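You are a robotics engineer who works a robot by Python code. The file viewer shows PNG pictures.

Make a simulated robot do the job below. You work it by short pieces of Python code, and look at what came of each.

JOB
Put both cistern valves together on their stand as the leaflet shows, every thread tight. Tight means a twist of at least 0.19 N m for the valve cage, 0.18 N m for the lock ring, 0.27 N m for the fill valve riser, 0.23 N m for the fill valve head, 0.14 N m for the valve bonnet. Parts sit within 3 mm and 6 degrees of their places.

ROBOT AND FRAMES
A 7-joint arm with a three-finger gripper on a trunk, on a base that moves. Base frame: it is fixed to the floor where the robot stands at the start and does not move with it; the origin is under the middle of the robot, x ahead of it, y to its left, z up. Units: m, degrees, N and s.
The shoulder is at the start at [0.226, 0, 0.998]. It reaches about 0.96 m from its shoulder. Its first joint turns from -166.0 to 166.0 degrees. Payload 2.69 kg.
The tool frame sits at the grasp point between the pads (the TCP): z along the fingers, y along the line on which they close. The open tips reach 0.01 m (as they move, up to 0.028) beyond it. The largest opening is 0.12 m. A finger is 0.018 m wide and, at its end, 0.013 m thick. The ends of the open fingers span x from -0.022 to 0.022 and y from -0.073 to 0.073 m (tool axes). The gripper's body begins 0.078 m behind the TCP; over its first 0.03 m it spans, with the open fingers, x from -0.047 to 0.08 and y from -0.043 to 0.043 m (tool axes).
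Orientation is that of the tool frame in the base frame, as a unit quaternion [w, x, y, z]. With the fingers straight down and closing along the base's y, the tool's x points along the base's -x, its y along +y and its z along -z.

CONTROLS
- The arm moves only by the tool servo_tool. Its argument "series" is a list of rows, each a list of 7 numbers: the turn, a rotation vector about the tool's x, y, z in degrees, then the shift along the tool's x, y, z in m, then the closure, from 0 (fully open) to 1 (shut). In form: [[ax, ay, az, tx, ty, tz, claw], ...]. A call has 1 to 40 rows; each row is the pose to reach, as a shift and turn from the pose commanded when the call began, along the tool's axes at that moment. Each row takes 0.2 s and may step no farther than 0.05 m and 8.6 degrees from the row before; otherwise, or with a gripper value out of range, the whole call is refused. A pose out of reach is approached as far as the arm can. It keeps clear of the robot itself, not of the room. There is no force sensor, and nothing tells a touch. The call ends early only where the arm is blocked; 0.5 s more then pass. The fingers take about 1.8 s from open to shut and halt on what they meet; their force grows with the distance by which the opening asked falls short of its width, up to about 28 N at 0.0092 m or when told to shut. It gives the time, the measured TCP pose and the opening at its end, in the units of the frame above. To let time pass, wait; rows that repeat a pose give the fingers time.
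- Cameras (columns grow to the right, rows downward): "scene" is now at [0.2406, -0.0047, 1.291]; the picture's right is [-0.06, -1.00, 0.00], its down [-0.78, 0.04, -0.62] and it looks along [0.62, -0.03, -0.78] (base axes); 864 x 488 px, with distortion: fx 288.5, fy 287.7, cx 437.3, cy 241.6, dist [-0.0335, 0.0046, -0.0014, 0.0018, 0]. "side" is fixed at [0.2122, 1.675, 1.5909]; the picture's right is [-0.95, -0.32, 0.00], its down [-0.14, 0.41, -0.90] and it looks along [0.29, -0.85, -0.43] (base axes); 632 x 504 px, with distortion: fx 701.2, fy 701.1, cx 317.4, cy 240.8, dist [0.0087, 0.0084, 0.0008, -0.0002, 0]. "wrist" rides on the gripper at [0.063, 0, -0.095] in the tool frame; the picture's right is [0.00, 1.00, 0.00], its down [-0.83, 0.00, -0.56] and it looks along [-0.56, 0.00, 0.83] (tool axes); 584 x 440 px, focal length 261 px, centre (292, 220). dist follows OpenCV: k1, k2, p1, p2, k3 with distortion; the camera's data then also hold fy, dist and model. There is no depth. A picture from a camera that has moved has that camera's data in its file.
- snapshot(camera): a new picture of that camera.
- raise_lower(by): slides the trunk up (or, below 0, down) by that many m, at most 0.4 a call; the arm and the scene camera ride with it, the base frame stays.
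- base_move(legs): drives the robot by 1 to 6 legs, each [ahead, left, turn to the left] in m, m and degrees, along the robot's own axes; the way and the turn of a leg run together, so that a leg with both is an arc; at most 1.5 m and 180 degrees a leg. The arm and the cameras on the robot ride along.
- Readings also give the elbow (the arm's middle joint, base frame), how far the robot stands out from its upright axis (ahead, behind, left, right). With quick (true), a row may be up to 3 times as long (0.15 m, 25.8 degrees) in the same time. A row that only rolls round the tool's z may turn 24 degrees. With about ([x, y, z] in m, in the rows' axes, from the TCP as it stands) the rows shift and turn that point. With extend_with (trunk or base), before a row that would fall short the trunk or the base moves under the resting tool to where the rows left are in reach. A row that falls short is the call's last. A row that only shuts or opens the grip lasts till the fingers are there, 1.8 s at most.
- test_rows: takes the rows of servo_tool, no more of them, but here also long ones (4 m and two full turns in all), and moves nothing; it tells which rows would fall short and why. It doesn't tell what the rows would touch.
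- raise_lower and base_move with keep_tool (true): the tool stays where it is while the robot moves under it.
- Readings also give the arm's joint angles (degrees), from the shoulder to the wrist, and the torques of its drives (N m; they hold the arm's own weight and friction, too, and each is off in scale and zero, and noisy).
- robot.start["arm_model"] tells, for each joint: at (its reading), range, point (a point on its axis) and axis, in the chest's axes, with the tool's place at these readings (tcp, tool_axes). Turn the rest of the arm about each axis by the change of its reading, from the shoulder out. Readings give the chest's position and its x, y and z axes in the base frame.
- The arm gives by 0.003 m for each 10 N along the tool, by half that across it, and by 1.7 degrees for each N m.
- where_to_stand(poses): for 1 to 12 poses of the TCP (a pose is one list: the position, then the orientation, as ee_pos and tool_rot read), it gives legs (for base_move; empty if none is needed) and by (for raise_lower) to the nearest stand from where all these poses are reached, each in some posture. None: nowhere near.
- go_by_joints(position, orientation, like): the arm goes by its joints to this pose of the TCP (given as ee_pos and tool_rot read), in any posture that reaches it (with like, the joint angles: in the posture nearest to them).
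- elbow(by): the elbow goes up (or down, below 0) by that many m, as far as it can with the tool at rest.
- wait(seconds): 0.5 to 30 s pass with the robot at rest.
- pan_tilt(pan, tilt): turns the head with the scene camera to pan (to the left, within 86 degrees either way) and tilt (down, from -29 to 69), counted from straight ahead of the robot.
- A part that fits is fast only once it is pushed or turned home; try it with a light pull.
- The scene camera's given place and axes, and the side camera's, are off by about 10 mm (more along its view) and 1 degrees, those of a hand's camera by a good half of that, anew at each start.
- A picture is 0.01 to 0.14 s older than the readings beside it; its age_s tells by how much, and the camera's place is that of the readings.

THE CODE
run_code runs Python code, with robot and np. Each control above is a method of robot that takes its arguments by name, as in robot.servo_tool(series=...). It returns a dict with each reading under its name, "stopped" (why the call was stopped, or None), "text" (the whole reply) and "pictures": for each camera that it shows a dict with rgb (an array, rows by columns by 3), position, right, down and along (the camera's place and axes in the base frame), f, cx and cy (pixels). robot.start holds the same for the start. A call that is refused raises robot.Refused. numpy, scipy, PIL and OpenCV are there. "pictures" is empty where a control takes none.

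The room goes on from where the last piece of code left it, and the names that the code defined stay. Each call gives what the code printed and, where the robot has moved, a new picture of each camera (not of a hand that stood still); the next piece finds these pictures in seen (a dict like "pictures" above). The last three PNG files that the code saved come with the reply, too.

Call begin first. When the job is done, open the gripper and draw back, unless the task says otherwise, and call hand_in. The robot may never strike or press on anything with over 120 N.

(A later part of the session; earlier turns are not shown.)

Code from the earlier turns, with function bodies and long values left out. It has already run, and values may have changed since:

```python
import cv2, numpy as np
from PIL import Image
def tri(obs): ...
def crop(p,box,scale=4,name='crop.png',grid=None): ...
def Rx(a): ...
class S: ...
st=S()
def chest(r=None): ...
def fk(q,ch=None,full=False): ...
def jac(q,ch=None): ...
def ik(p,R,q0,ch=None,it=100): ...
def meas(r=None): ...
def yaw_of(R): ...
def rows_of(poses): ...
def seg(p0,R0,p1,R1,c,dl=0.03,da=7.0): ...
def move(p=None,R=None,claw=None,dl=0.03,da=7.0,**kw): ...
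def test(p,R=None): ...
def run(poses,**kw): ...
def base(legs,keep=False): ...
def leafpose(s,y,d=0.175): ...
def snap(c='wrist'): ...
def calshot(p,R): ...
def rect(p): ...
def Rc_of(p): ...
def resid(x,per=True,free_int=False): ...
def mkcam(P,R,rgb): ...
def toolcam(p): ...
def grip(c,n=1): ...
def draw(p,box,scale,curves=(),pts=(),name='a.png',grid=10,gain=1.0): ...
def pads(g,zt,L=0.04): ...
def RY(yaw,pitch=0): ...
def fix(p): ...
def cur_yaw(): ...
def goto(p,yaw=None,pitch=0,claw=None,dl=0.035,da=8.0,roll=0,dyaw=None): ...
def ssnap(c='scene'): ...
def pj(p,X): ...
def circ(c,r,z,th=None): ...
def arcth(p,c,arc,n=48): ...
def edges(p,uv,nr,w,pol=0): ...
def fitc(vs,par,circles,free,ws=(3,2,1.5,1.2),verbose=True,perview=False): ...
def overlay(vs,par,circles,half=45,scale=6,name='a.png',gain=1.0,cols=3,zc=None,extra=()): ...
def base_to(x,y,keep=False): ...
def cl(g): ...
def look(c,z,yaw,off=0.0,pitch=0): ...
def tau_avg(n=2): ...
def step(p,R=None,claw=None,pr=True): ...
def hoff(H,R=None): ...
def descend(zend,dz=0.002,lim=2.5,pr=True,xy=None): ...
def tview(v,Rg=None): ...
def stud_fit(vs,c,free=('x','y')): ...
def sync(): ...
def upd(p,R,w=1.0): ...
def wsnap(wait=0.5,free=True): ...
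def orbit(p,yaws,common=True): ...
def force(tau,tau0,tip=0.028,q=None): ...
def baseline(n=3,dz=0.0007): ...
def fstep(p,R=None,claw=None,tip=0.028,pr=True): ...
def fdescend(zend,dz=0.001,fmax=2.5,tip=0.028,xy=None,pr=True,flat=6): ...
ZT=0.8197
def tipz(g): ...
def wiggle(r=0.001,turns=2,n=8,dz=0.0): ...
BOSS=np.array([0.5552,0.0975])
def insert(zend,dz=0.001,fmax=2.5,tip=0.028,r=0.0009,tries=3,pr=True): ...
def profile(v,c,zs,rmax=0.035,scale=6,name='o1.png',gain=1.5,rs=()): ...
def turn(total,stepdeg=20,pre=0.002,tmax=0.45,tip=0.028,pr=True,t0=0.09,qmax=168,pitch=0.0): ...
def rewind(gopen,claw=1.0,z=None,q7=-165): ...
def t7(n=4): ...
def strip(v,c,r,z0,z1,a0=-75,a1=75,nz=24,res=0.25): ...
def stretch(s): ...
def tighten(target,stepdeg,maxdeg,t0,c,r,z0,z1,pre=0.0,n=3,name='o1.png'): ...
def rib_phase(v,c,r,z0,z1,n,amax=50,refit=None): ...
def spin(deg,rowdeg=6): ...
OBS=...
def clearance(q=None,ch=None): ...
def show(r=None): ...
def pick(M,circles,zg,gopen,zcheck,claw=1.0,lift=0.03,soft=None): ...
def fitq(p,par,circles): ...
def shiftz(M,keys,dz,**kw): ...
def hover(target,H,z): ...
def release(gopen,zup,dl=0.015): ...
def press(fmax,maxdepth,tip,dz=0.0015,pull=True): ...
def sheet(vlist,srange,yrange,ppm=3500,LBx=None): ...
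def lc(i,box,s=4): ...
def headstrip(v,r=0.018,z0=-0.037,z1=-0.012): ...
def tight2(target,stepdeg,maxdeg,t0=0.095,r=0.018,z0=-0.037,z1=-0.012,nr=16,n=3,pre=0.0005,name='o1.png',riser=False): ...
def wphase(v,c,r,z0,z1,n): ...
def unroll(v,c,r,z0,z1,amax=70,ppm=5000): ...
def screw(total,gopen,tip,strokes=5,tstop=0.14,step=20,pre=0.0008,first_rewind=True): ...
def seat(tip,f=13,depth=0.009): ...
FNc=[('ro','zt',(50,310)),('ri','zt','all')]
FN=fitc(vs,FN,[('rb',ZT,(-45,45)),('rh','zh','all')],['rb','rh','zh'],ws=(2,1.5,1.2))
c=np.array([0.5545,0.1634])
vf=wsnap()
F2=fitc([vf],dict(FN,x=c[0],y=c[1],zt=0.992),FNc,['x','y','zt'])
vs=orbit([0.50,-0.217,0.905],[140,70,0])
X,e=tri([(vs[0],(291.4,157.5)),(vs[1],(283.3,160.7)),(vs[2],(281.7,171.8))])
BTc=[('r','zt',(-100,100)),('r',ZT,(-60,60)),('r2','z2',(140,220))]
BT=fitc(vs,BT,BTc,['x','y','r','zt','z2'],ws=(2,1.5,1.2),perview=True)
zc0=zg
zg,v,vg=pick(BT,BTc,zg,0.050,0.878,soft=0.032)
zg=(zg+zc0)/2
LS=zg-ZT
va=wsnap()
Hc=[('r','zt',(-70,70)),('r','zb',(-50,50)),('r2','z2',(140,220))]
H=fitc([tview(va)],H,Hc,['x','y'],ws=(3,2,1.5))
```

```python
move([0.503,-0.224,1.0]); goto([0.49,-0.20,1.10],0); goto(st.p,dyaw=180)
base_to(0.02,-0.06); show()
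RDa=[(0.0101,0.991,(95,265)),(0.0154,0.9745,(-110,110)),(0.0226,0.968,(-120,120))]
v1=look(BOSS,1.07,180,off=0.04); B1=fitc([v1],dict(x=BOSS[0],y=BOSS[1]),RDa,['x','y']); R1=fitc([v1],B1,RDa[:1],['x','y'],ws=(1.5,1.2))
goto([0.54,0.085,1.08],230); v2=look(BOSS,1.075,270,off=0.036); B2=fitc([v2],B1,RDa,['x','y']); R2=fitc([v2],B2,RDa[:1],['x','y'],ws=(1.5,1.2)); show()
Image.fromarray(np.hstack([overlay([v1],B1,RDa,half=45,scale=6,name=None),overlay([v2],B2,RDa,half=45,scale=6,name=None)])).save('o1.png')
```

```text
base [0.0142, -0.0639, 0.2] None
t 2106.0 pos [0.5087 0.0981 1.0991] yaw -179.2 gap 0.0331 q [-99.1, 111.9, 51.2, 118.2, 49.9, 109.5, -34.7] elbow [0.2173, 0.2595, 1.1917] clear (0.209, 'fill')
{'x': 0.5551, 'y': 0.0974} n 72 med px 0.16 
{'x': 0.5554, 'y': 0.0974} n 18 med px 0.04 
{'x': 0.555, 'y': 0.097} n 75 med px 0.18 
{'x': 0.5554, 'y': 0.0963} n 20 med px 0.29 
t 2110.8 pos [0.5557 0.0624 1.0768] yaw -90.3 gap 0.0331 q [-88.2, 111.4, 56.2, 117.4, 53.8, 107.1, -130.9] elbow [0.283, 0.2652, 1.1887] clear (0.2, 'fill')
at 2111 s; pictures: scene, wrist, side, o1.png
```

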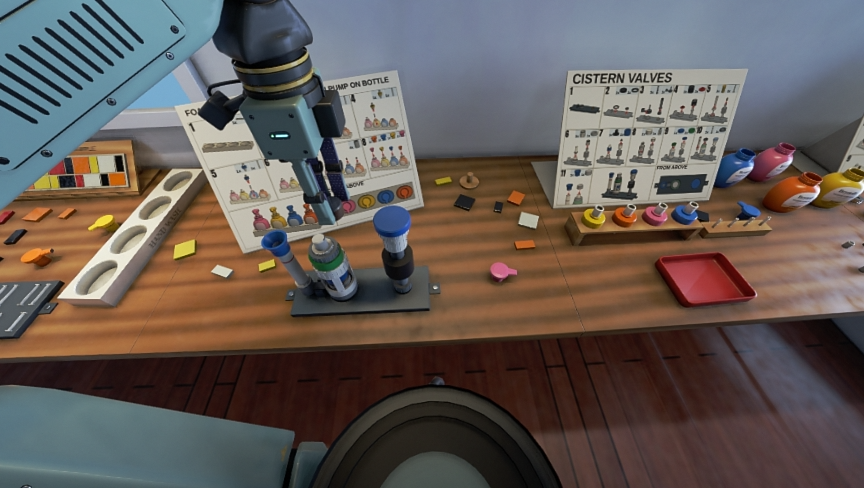

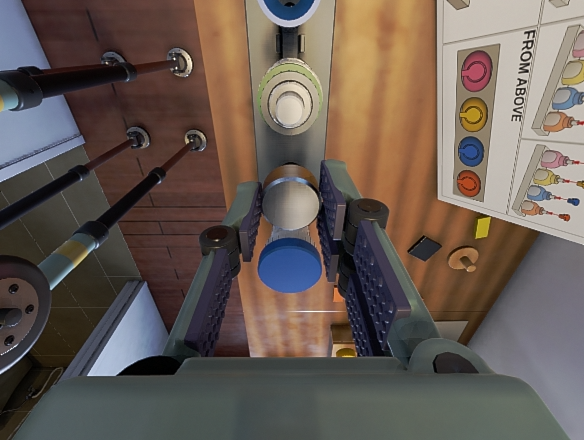

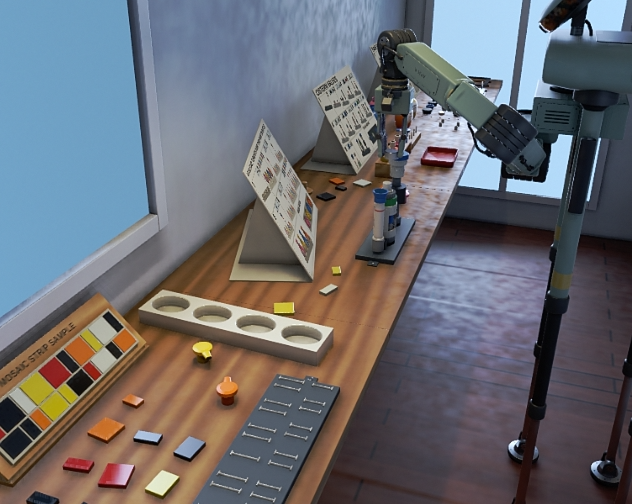

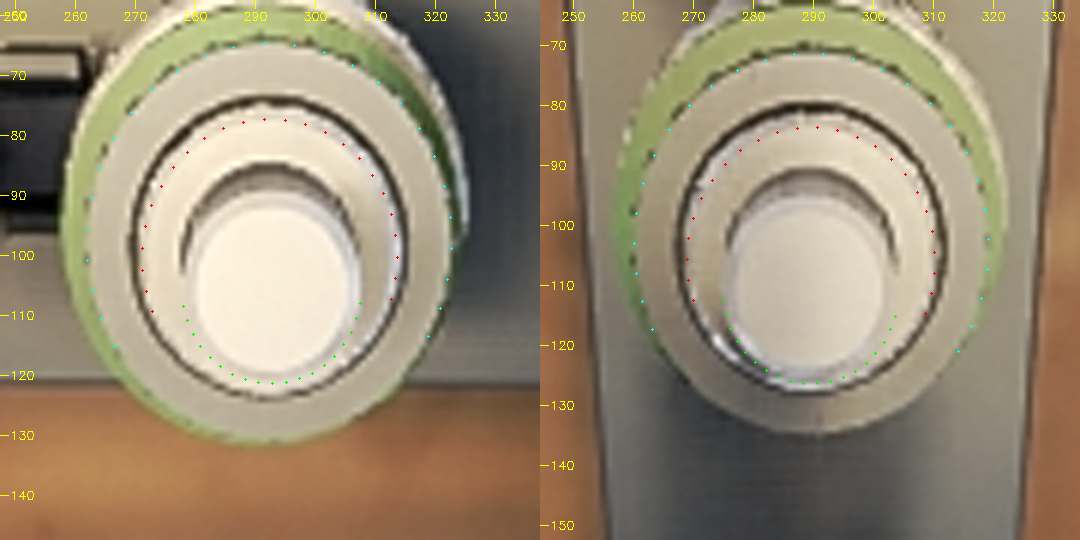

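```python
c=np.array([0.5551,0.0972])
v3=hover(c,H,1.05); v3=hover(c,H,0.9925+LS+0.004); print(meas()[0]-st.p)
baseline()
ok=insert(0.9925+LS-0.016,dz=0.001,fmax=2.5,tip=LS,tries=1); print(ok,'button bottom',st.r['ee_pos'][2]-LS)
v=wsnap(0,False); Image.fromarray(np.hstack([overlay([tview(x)],H,Hc,half=55,scale=5,name=None,gain=1.3) for x in (v3,v)])).save('o1.png')
```

```text
hover: held at [0.5552 0.0968] target [0.5551 0.0972]
hover: held at [0.5554 0.097 ] target [0.5551 0.0972]
[0.0011 0.0004 0.0009]
cmd [0.5551 0.097  1.0291] z 1.0284 d [-0.   1.2 -0.7] F [-0.5  0.   0.3] rot [ 0.1  0.  -0. ] gap 0.0331 t7 0.1
cmd [0.5551 0.097  1.0281] z 1.0277 d [ 0.8  1.  -0.4] F [-0.5 -0.2  0.4] rot [-0.  0. -0.] gap 0.0331 t7 0.09
cmd [0.5551 0.097  1.0271] z 1.0273 d [0.7 0.6 0.2] F [-0.   0.2  0.3] rot [0.1 0.  0.1] gap 0.0331 t7 0.08
cmd [0.5551 0.097  1.0261] z 1.0271 d [0.2 0.7 1. ] F [-0.4  0.1  0.3] rot [0.  0.1 0.1] gap 0.0331 t7 0.11
cmd [0.5551 0.097  1.0251] z 1.0255 d [0.7 0.1 0.4] F [-0.5  0.   0.1] rot [ 0.   0.1 -0.1] gap 0.0331 t7 0.09
cmd [0.5551 0.097  1.0241] z 1.0255 d [0.7 0.2 1.4] F [-0.  -0.  -0.6] rot [0.1 0.  0.1] gap 0.0331 t7 0.1
cmd [0.5551 0.097  1.0231] z 1.0226 d [ 0.5  0.6 -0.5] F [-0.4  0.1  0.5] rot [-0.  0. -0.] gap 0.0331 t7 0.1
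cmd [0.5551 0.097  1.0221] z 1.0241 d [-0.   0.3  2. ] F [-0.3 -0.1 -0. ] rot [-0.  0. -0.] gap 0.0331 t7 0.1
cmd [0.5551 0.097  1.0211] z 1.0221 d [-0.3  0.5  1. ] F [-0.4  0.   0.3] rot [-0.  0. -0.] gap 0.0331 t7 0.05
cmd [0.5551 0.097  1.0201] z 1.0204 d [0.4 1.1 0.3] F [-0.4 -0.1  0.4] rot [-0.  0. -0.] gap 0.0331 t7 0.09
cmd [0.5551 0.097  1.0191] z 1.0189 d [ 0.4  1.1 -0.2] F [-0.4  0.1  0.4] rot [-0.  0. -0.] gap 0.0331 t7 0.12
cmd [0.5551 0.097  1.0181] z 1.0178 d [-0.1  0.4 -0.3] F [-0.3 -0.1  0.8] rot [-0.  0. -0.] gap 0.0331 t7 0.1
cmd [0.5551 0.097  1.0171] z 1.0178 d [-0.1  0.4  0.7] F [ 0.   0.1 -0. ] rot [ 0.   0.3 -0. ] gap 0.0331 t7 0.1
cmd [0.5551 0.097  1.0161] z 1.0163 d [-0.   0.1  0.2] F [-0.2  0.3 -0.6] rot [ 0.   0.3 -0. ] gap 0.0331 t7 0.08
cmd [0.5551 0.097  1.0151] z 1.0152 d [ 0.2 -0.5  0.1] F [-0.5  0.1  0.6] rot [ 0.   0.3 -0. ] gap 0.0331 t7 0.1
cmd [0.5551 0.097  1.0141] z 1.0151 d [ 0.1 -0.5  1. ] F [-0.1  0.2  0. ] rot [ 0.   0.3 -0. ] gap 0.0331 t7 0.1
cmd [0.5551 0.097  1.0131] z 1.0147 d [ 0.2 -0.2  1.6] F [-0.  1.  2.] rot [ 0.2  0.1 -0. ] gap 0.0331 t7 0.12
cmd [0.5551 0.097  1.0121] z 1.0147 d [ 0.2 -0.2  2.6] F [0.2 1.1 2.1] rot [ 0.2  0.1 -0. ] gap 0.0331 t7 0.1
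cmd [0.5551 0.097  1.0111] z 1.0143 d [0.4 0.1 3.2] F [-0.7  0.8  4.9] rot [ 0.2  0.1 -0. ] gap 0.0331 t7 0.11
force stop at z 1.0143 [-0.7  0.8  4.9]
after wiggle: z 1.0143 d [ 0.7 -0.2  3.2] F [-0.9  1.   5.9]
after wiggle: z 1.0143 d [0.8 0.1 3.2] F [-1.3  0.5  5.1]
False button bottom 0.9806183467153718
at 2135 s; pictures: scene, wrist, side, o1.png
```

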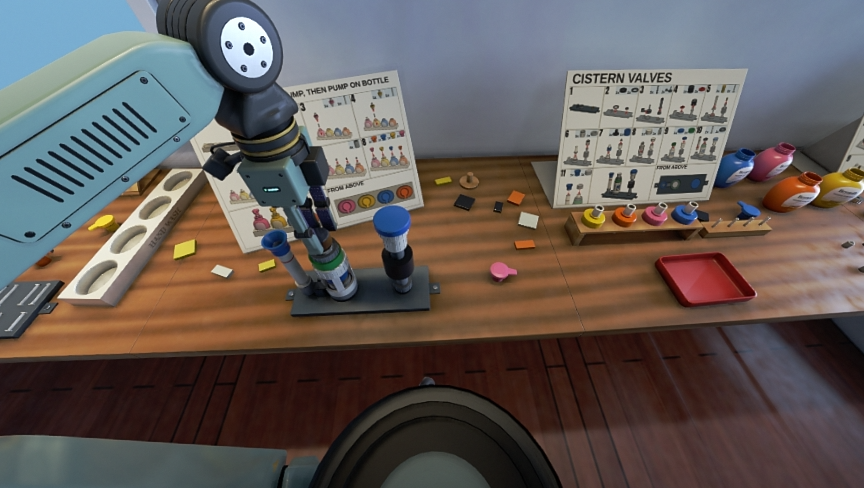

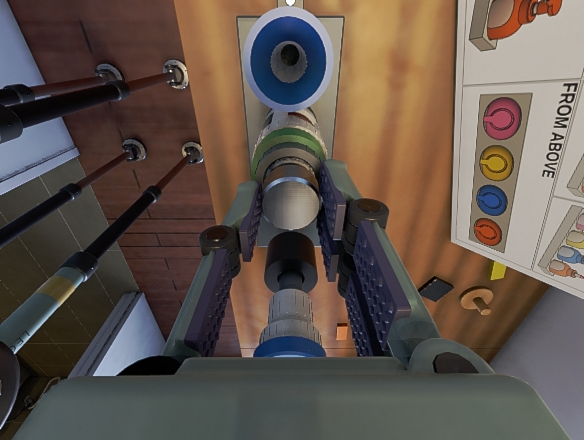

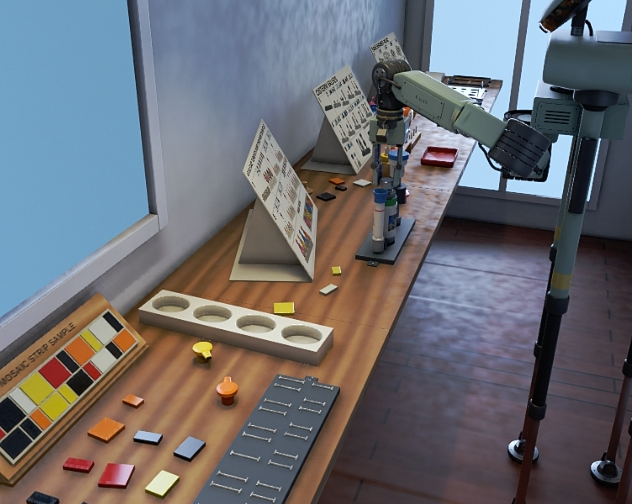

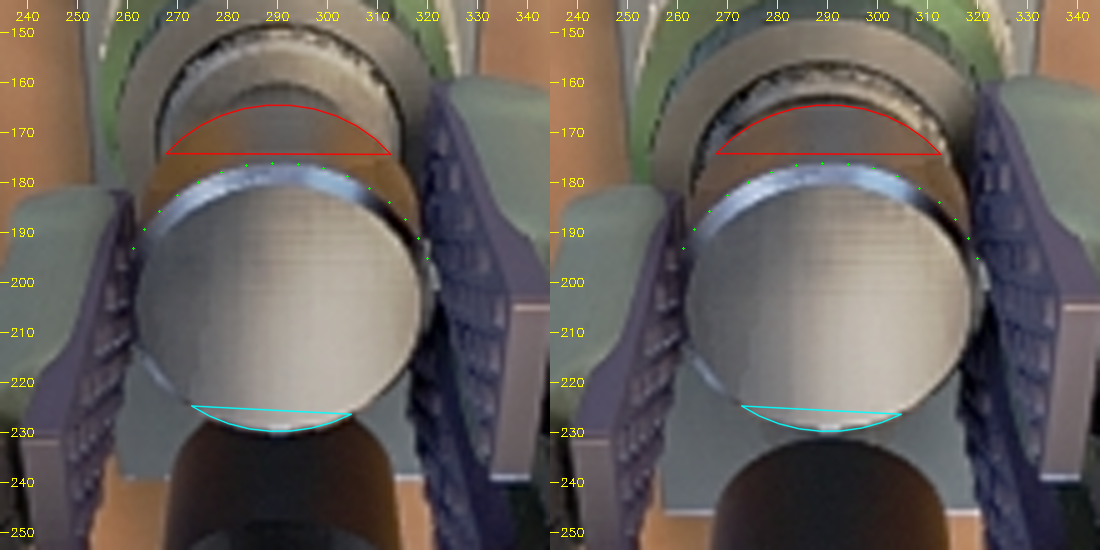

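```python
print(st.p, meas())
```

```text
[0.5551 0.097  1.0111] (array([0.5559, 0.0971, 1.0143]), array([[ 0.0057,  1.    , -0.0056],
       [ 1.    , -0.0056,  0.0028],
       [ 0.0028, -0.0057, -1.    ]]))
at 2135 s; pictures: none, as the robot has not moved
```

```python
fdescend(1.001,dz=0.0015,fmax=13,tip=LS,flat=12)
w=wsnap(free=False)
from PIL import Image
Image.fromarray(w['rgb'] if 'rgb' in w else w['img']).resize((1168,880),Image.LANCZOS).save('w.png')
```

```text
cmd [0.5551 0.097  1.0096] z 1.0142 d [0.6 0.1 4.6] F [-1.   0.7  7.6] rot [ 0.2  0.1 -0. ] gap 0.0331 t7 0.08
cmd [0.5551 0.097  1.0081] z 1.0142 d [0.5 0.1 6.1] F [-0.6  0.7  9.9] rot [ 0.1 -0.1 -0. ] gap 0.0331 t7 0.08
cmd [0.5551 0.097  1.0066] z 1.0154 d [ 0.8 -1.   8.8] F [-1.3  1.  13.8] rot [ 0.1 -0.1 -0. ] gap 0.0331 t7 0.09
force stop at z 1.0154 [-1.3  1.  13.8]
at 2136 s; pictures: scene, wrist, side, w.png
```

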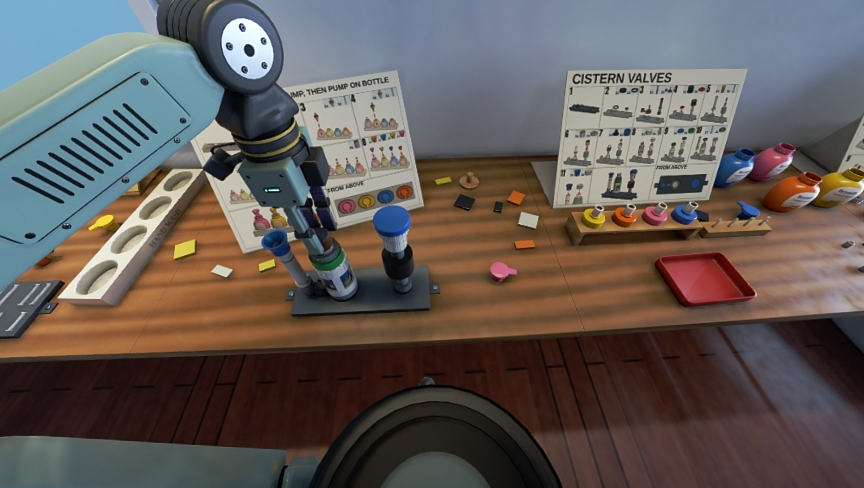

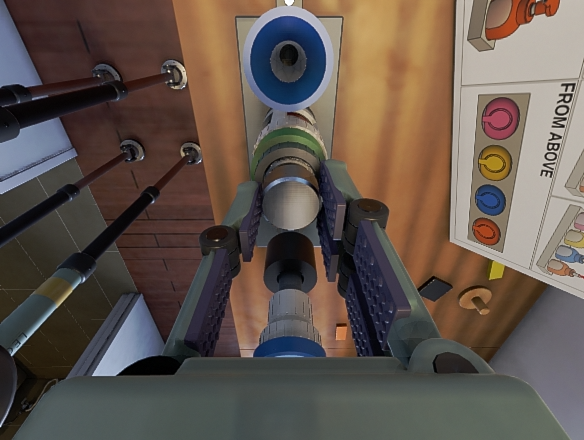

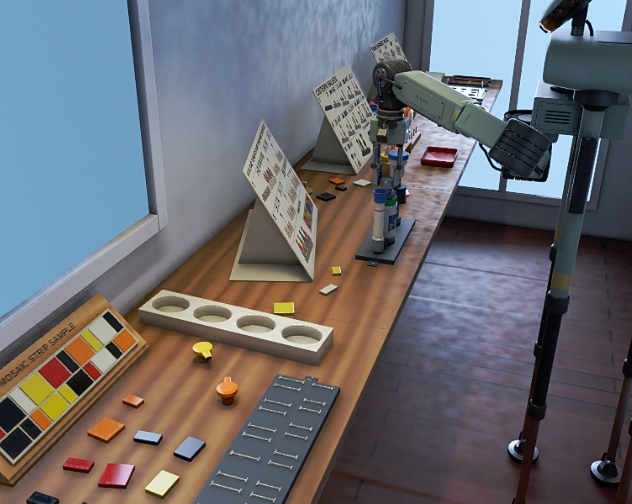

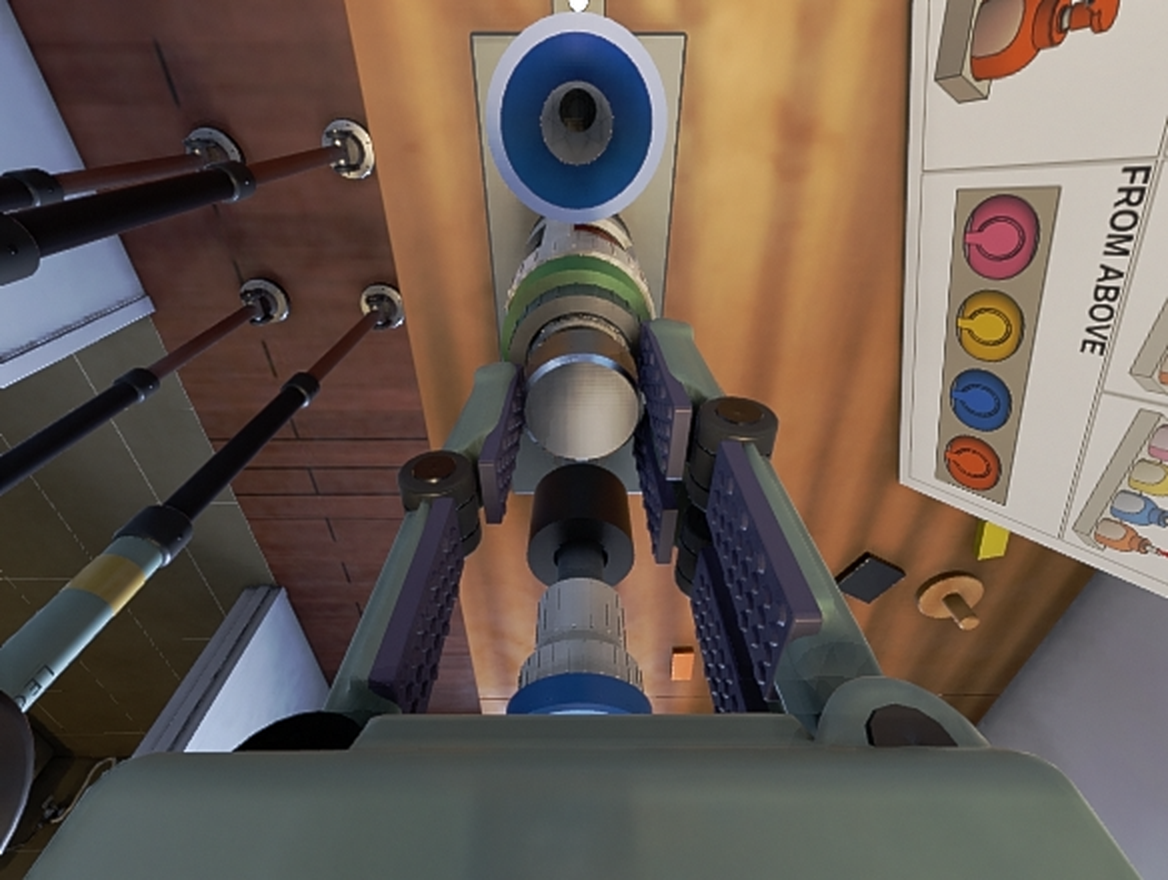

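```python
fdescend(1.001,dz=0.0015,fmax=19,tip=LS,flat=12)
move([st.p[0],st.p[1],1.0125],dl=0.003)
wa=wsnap(free=False); sa=robot.snapshot(camera='scene')['pictures']['scene']
print(force(st.r['joint torques'],st.tau0,LS).round(1),meas()[0])
for k in range(10):
    F,d=fstep(st.p+[0,0,0.0007],tip=LS)
    if F[2]<-2.4 or d[2]<-1.6: break
wb=wsnap(free=False); sb=robot.snapshot(camera='scene')['pictures']['scene']
def big(a,box,k): 
    return np.array(Image.fromarray(a[box[1]:box[3],box[0]:box[2]]).resize(((box[2]-box[0])*k,(box[3]-box[1])*k),Image.LANCZOS))
key='rgb' if 'rgb' in wa else 'img'
Image.fromarray(np.hstack([big(wa[key],(235,95,345,245),6),big(wb[key],(235,95,345,245),6)])).save('w.png')
Image.fromarray(np.hstack([big(sa['rgb'],(280,215,370,315),8),big(sb['rgb'],(280,215,370,315),8)])).save('s.png')
```

```text
cmd [0.5551 0.097  1.0051] z 1.0153 d [ 0.8 -1.  10.2] F [-0.6  1.2 14.4] rot [ 0.  -0.2 -0. ] gap 0.0331 t7 0.05
cmd [0.5551 0.097  1.0036] z 1.0140 d [ 0.4  0.4 10.4] F [-0.1  1.2 15.9] rot [ 0.2 -0.4 -0. ] gap 0.0328 t7 0.09
cmd [0.5551 0.097  1.0021] z 1.0120 d [-0.2  0.   9.9] F [-0.3  1.2 17.2] rot [ 0.3 -0.5 -0. ] gap 0.0328 t7 0.12
cmd [0.5551 0.097  1.001 ] z 1.0117 d [-0.  -1.  10.7] F [ 0.3  1.4 18.2] rot [ 0.3 -0.5 -0. ] gap 0.0328 t7 0.09
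[ 0.2  0.5 -0.4] [0.5563 0.0968 1.0125]
cmd [0.5551 0.097  1.0132] z 1.0125 d [ 1.2 -0.2 -0.7] F [ 0.3  0.5 -0.5] rot [0.1 0.  0.1] gap 0.0328 t7 0.09
cmd [0.5551 0.097  1.0139] z 1.0144 d [0.5 0.  0.5] F [ 1.3  0.4 -1.3] rot [0.1 0.  0.1] gap 0.0328 t7 0.15
cmd [0.5551 0.097  1.0146] z 1.0148 d [-0.3  0.8  0.2] F [ 2.8  0.1 -2.1] rot [ 0.2 -0.4 -0. ] gap 0.0328 t7 0.08
cmd [0.5551 0.097  1.0153] z 1.0163 d [-0.3 -0.1  1. ] F [ 2.1  0.2 -1.1] rot [ 0.  -0.2 -0. ] gap 0.0328 t7 0.1
cmd [0.5551 0.097  1.016 ] z 1.0163 d [-0.3 -0.1  0.3] F [ 1.8  0.1 -0.1] rot [ 0.  -0.2 -0. ] gap 0.0328 t7 0.11
cmd [0.5551 0.097  1.0167] z 1.0175 d [0.2 0.5 0.8] F [ 1.6  0.2 -1.2] rot [ 0.  -0.  -0.1] gap 0.0328 t7 0.12
cmd [0.5551 0.097  1.0174] z 1.0172 d [ 1.3 -0.2 -0.2] F [ 1.1  0.1 -1.5] rot [ 0.  -0.  -0.1] gap 0.0328 t7 0.13
cmd [0.5551 0.097  1.0181] z 1.0173 d [ 0.3  1.1 -0.8] F [ 0.8  0.  -1.4] rot [-0.   0.   0.1] gap 0.0328 t7 0.12
cmd [0.5551 0.097  1.0188] z 1.0200 d [0.3 0.9 1.2] F [ 1.4  0.1 -0.3] rot [ 0.  -0.2 -0. ] gap 0.0328 t7 0.15
cmd [0.5551 0.097  1.0195] z 1.0200 d [0.4 0.8 0.5] F [ 1.3  0.  -0.7] rot [ 0.1 -0.1 -0.1] gap 0.0328 t7 0.13
at 2145 s; pictures: scene, wrist, side, w.png, s.png
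```

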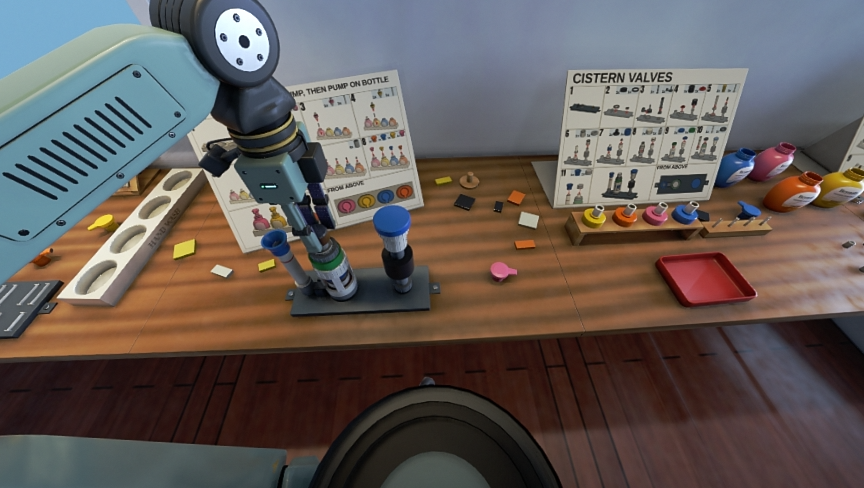

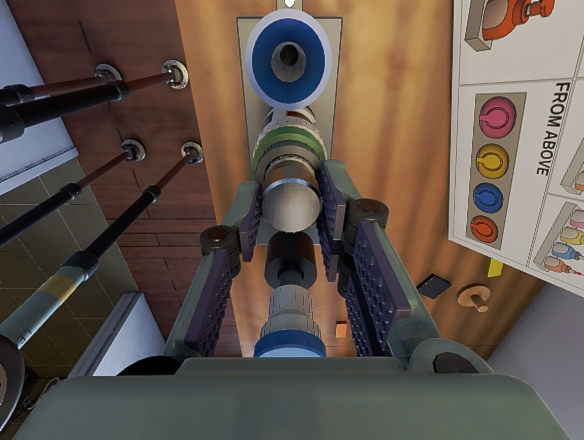

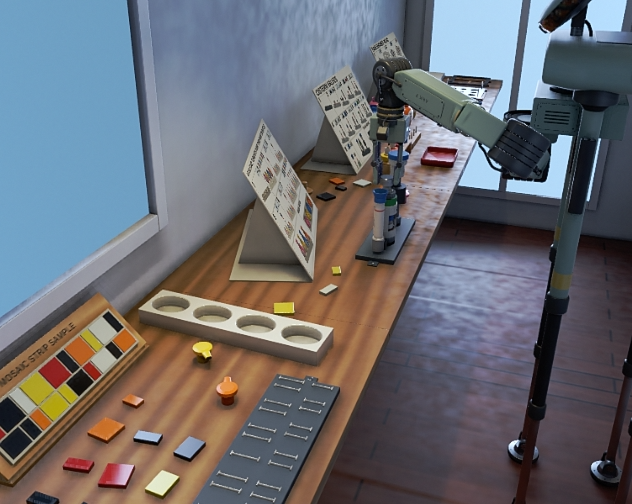

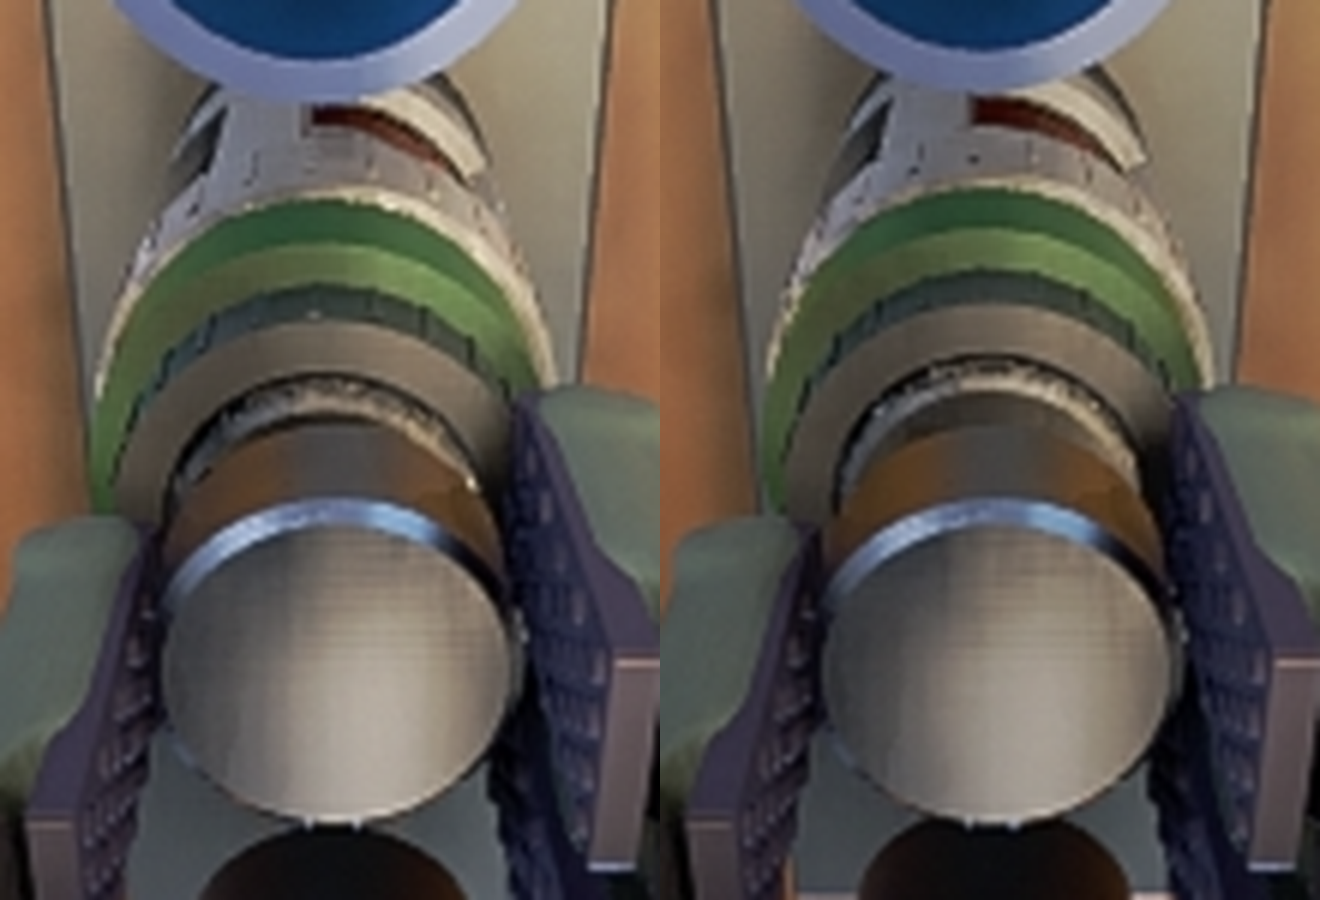

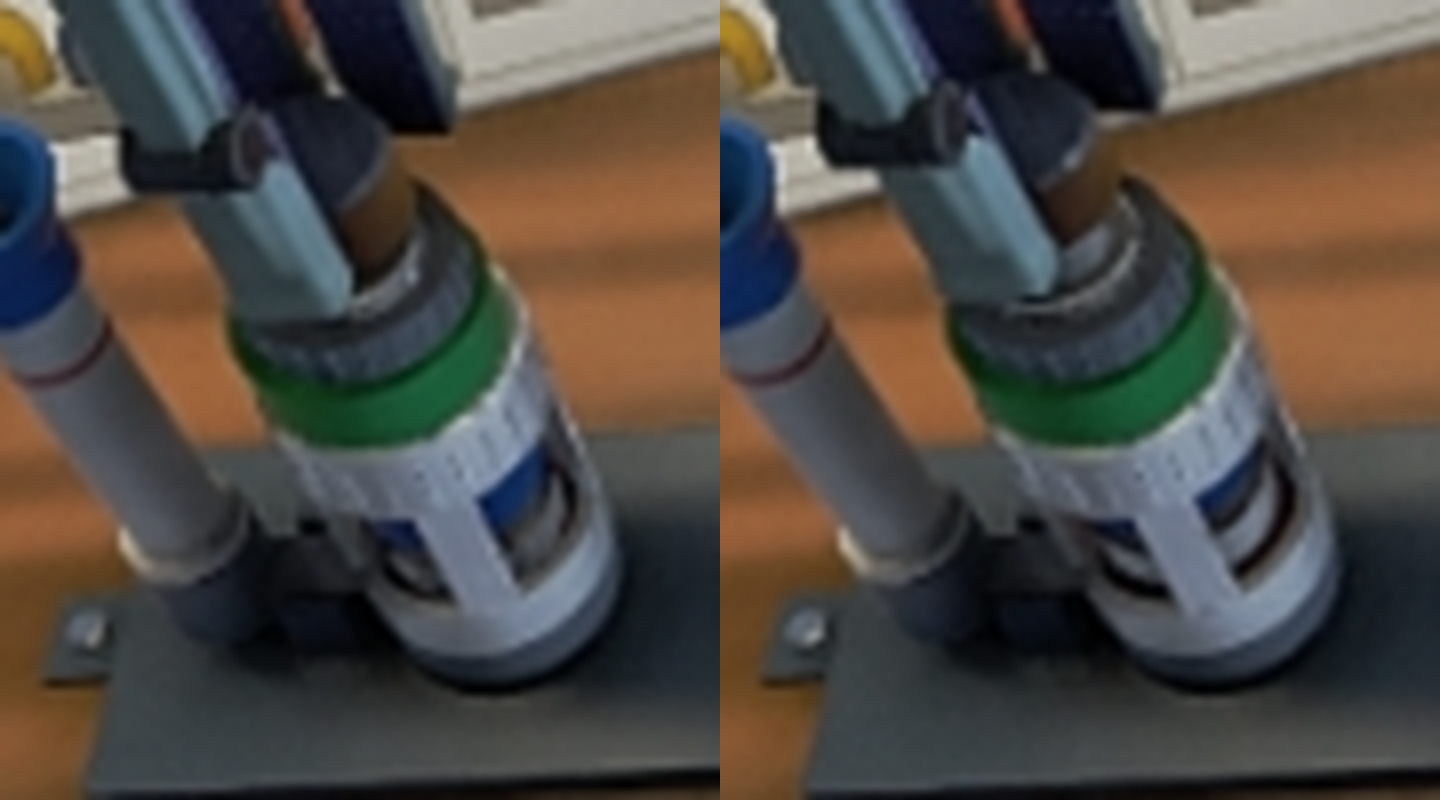

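```python
fdescend(1.003,dz=0.0015,fmax=13,tip=LS,flat=12)
F=force(st.r['joint torques'],st.tau0,LS); move(st.p+[0,0,max(0,F[2]-3)/1.8e3],dl=0.003)
print('left with',force(st.r['joint torques'],st.tau0,LS).round(1),st.r['ee_pos'])
grip(cl(0.052))
move([st.p[0],st.p[1],1.065],dl=0.012)
wc_=wsnap(); sc=robot.snapshot(camera='scene')['pictures']['scene']
Image.fromarray(np.hstack([big(sa['rgb'],(260,215,370,315),6),big(sc['rgb'],(260,215,370,315),6)])).save('s.png')
Image.fromarray(big(wc_[key],(200,40,380,260),5)).save('w.png')
```

```text
cmd [0.5551 0.097  1.018 ] z 1.0185 d [0.6 0.1 0.5] F [ 1.9  0.8 -0.8] rot [ 0.3 -0.3 -0. ] gap 0.0328 t7 0.08
cmd [0.5551 0.097  1.0165] z 1.0170 d [ 1.  -1.1  0.5] F [1.9 0.8 0.2] rot [ 0.  -0.2 -0.2] gap 0.0328 t7 0.09
cmd [0.5551 0.097  1.015 ] z 1.0159 d [-0.1  0.7  0.9] F [ 1.5  0.8 -0.1] rot [ 0.1 -0.1 -0.2] gap 0.0328 t7 0.12
cmd [0.5551 0.097  1.0135] z 1.0143 d [1.2 0.2 0.8] F [0.8 0.5 0.2] rot [ 0.1 -0.1 -0.2] gap 0.0328 t7 0.11
cmd [0.5551 0.097  1.012 ] z 1.0129 d [-0.4 -1.3  0.9] F [1.1 0.8 0.2] rot [ 0.2 -0.4  0.1] gap 0.0328 t7 0.16
cmd [0.5551 0.097  1.0105] z 1.0118 d [ 1.  -0.7  1.3] F [1.4 1.  1. ] rot [ 0.2 -0.  -0. ] gap 0.0328 t7 0.13
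cmd [0.5551 0.097  1.009 ] z 1.0117 d [ 1.  -0.6  2.7] F [-0.2  0.6  5.1] rot [ 0.2 -0.  -0. ] gap 0.0328 t7 0.11
cmd [0.5551 0.097  1.0075] z 1.0117 d [ 0.9 -0.7  4.2] F [-0.2  0.7  7.2] rot [ 0.2 -0.2 -0. ] gap 0.0328 t7 0.06
cmd [0.5551 0.097  1.006 ] z 1.0116 d [ 0.6 -1.2  5.6] F [0.7 2.2 8.9] rot [ 0.4 -0.4 -0. ] gap 0.0328 t7 0.14
cmd [0.5551 0.097  1.0045] z 1.0116 d [ 0.5 -1.   7.1] F [-0.1  1.5 13.1] rot [ 0.3 -0.5 -0. ] gap 0.0328 t7 0.14
force stop at z 1.0116 [-0.1  1.5 13.1]
left with [0.7 0.8 2. ] [0.5562, 0.0962, 1.0118]
at 2153 s; pictures: scene, wrist, side, s.png, w.png
```

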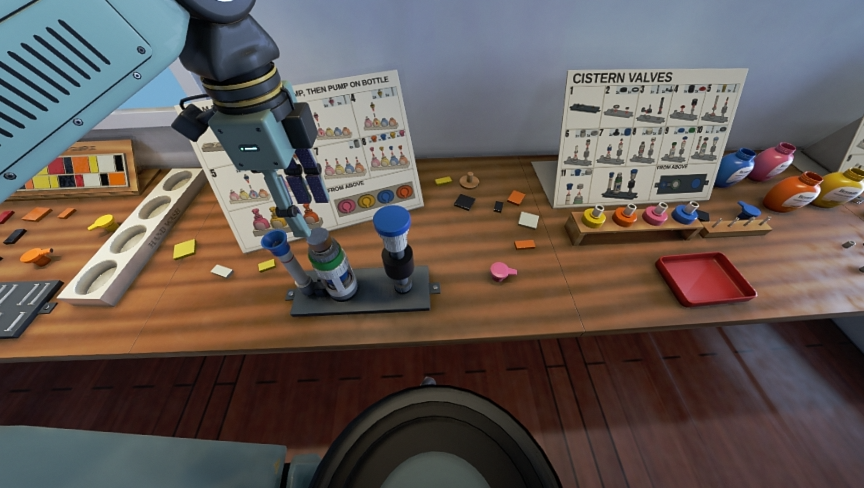

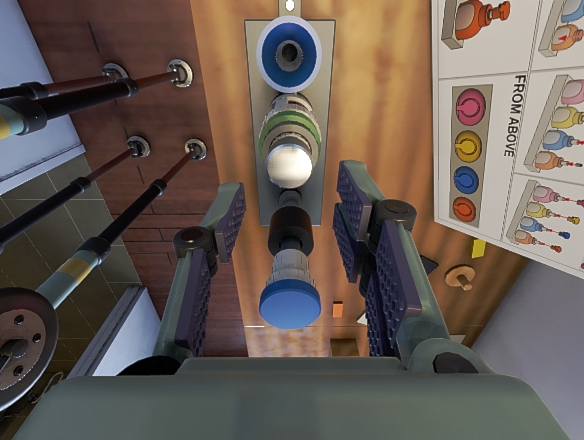

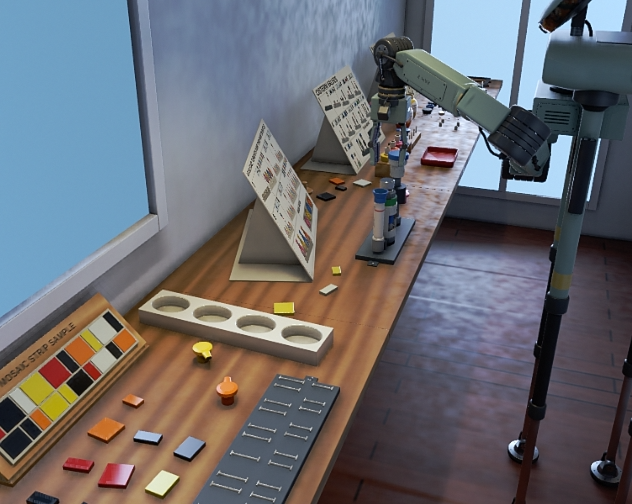

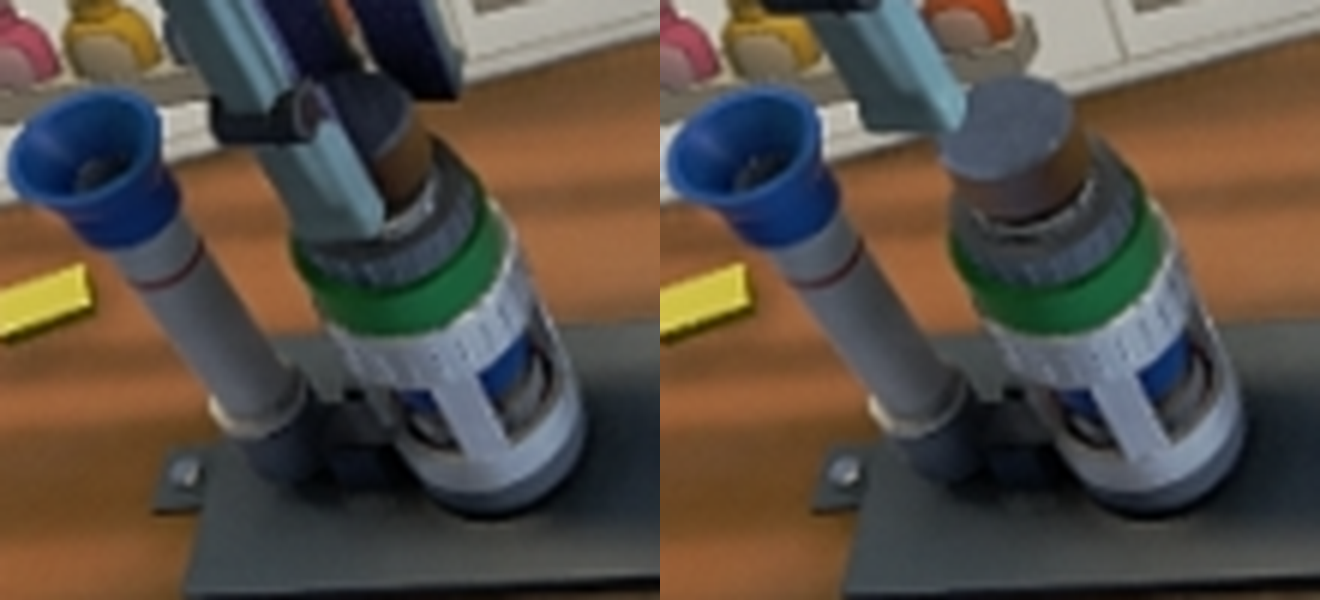

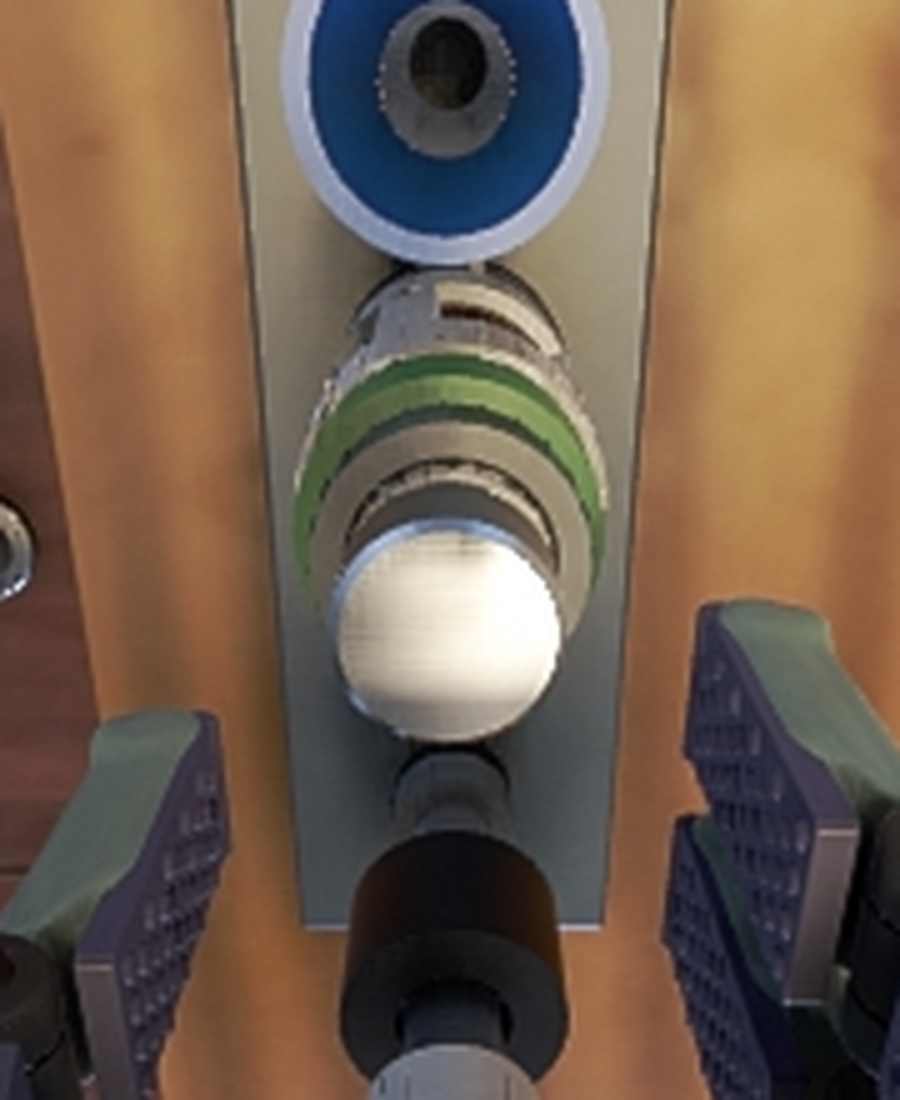

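```python
grip(1.0)
move([0.5551,0.0973,1.032],dl=0.012)
baseline(3)
fdescend(1.008,dz=0.0015,fmax=21,tip=0.028,flat=12)
move([st.p[0],st.p[1],1.030],dl=0.004)
move([st.p[0],st.p[1],1.10],dl=0.02)
grip(0.0)
```

```text
cmd [0.5551 0.0973 1.0305] z 1.0304 d [-0.5 -1.3 -0.1] F [-0.   0.   0.2] rot [ 0.1 -0.1 -0. ] gap 0.0001 t7 0.1
cmd [0.5551 0.0973 1.029 ] z 1.0300 d [-0.5 -1.1  1. ] F [-0.2  0.1 -0.2] rot [ 0.1 -0.1 -0. ] gap 0.0001 t7 0.07
cmd [0.5551 0.0973 1.0275] z 1.0281 d [-1.3  1.4  0.6] F [-0.1  0.  -0.4] rot [ 0.1 -0.1 -0. ] gap 0.0001 t7 0.12
cmd [0.5551 0.0973 1.026 ] z 1.0259 d [-0.2  0.2 -0.1] F [-0.2  0.1 -0.7] rot [ 0.1 -0.1 -0. ] gap 0.0001 t7 0.07
cmd [0.5551 0.0973 1.0245] z 1.0252 d [-0.2  1.1  0.7] F [-0.1  0.   0.1] rot [ 0.1 -0.1 -0. ] gap 0.0001 t7 0.07
cmd [0.5551 0.0973 1.023 ] z 1.0252 d [0.1 0.4 2.2] F [-0.4  0.3  1.5] rot [ 0.1 -0.1 -0. ] gap 0.0001 t7 0.07
cmd [0.5551 0.0973 1.0215] z 1.0251 d [0.5 0.3 3.6] F [-0.5  0.4  6.2] rot [ 0.1 -0.1 -0. ] gap 0.0001 t7 0.1
cmd [0.5551 0.0973 1.02  ] z 1.0251 d [0.1 0.2 5.1] F [-1.3  0.5  6.8] rot [ 0.1 -0.1 -0. ] gap 0.0001 t7 0.1
cmd [0.5551 0.0973 1.0185] z 1.0251 d [0.  0.2 6.6] F [-0.8  0.5  9.8] rot [ 0.  -0.2 -0. ] gap 0.0001 t7 0.05
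cmd [0.5551 0.0973 1.017 ] z 1.0250 d [0.2 0.1 8. ] F [-1.5  1.  13.4] rot [ 0.2 -0.2 -0. ] gap 0.0001 t7 0.07
cmd [0.5551 0.0973 1.0155] z 1.0250 d [-0.1  0.   9.5] F [-1.   1.  14.1] rot [ 0.2 -0.3 -0. ] gap 0.0001 t7 0.08
cmd [0.5551 0.0973 1.014 ] z 1.0249 d [ 0.3  0.  10.9] F [-1.6  1.1 19.1] rot [ 0.2 -0.3 -0. ] gap 0.0001 t7 0.1
cmd [0.5551 0.0973 1.0125] z 1.0249 d [-0.2 -0.1 12.4] F [-0.5  1.2 19.4] rot [ 0.3 -0.3 -0. ] gap 0.0001 t7 0.09
cmd [0.5551 0.0973 1.011 ] z 1.0249 d [ 0.  -0.1 13.9] F [-1.3  1.3 22.5] rot [ 0.3 -0.3 -0. ] gap 0.0001 t7 0.09
force stop at z 1.0249 [-1.3  1.3 22.5]
at 2169 s; pictures: scene, wrist, side
```

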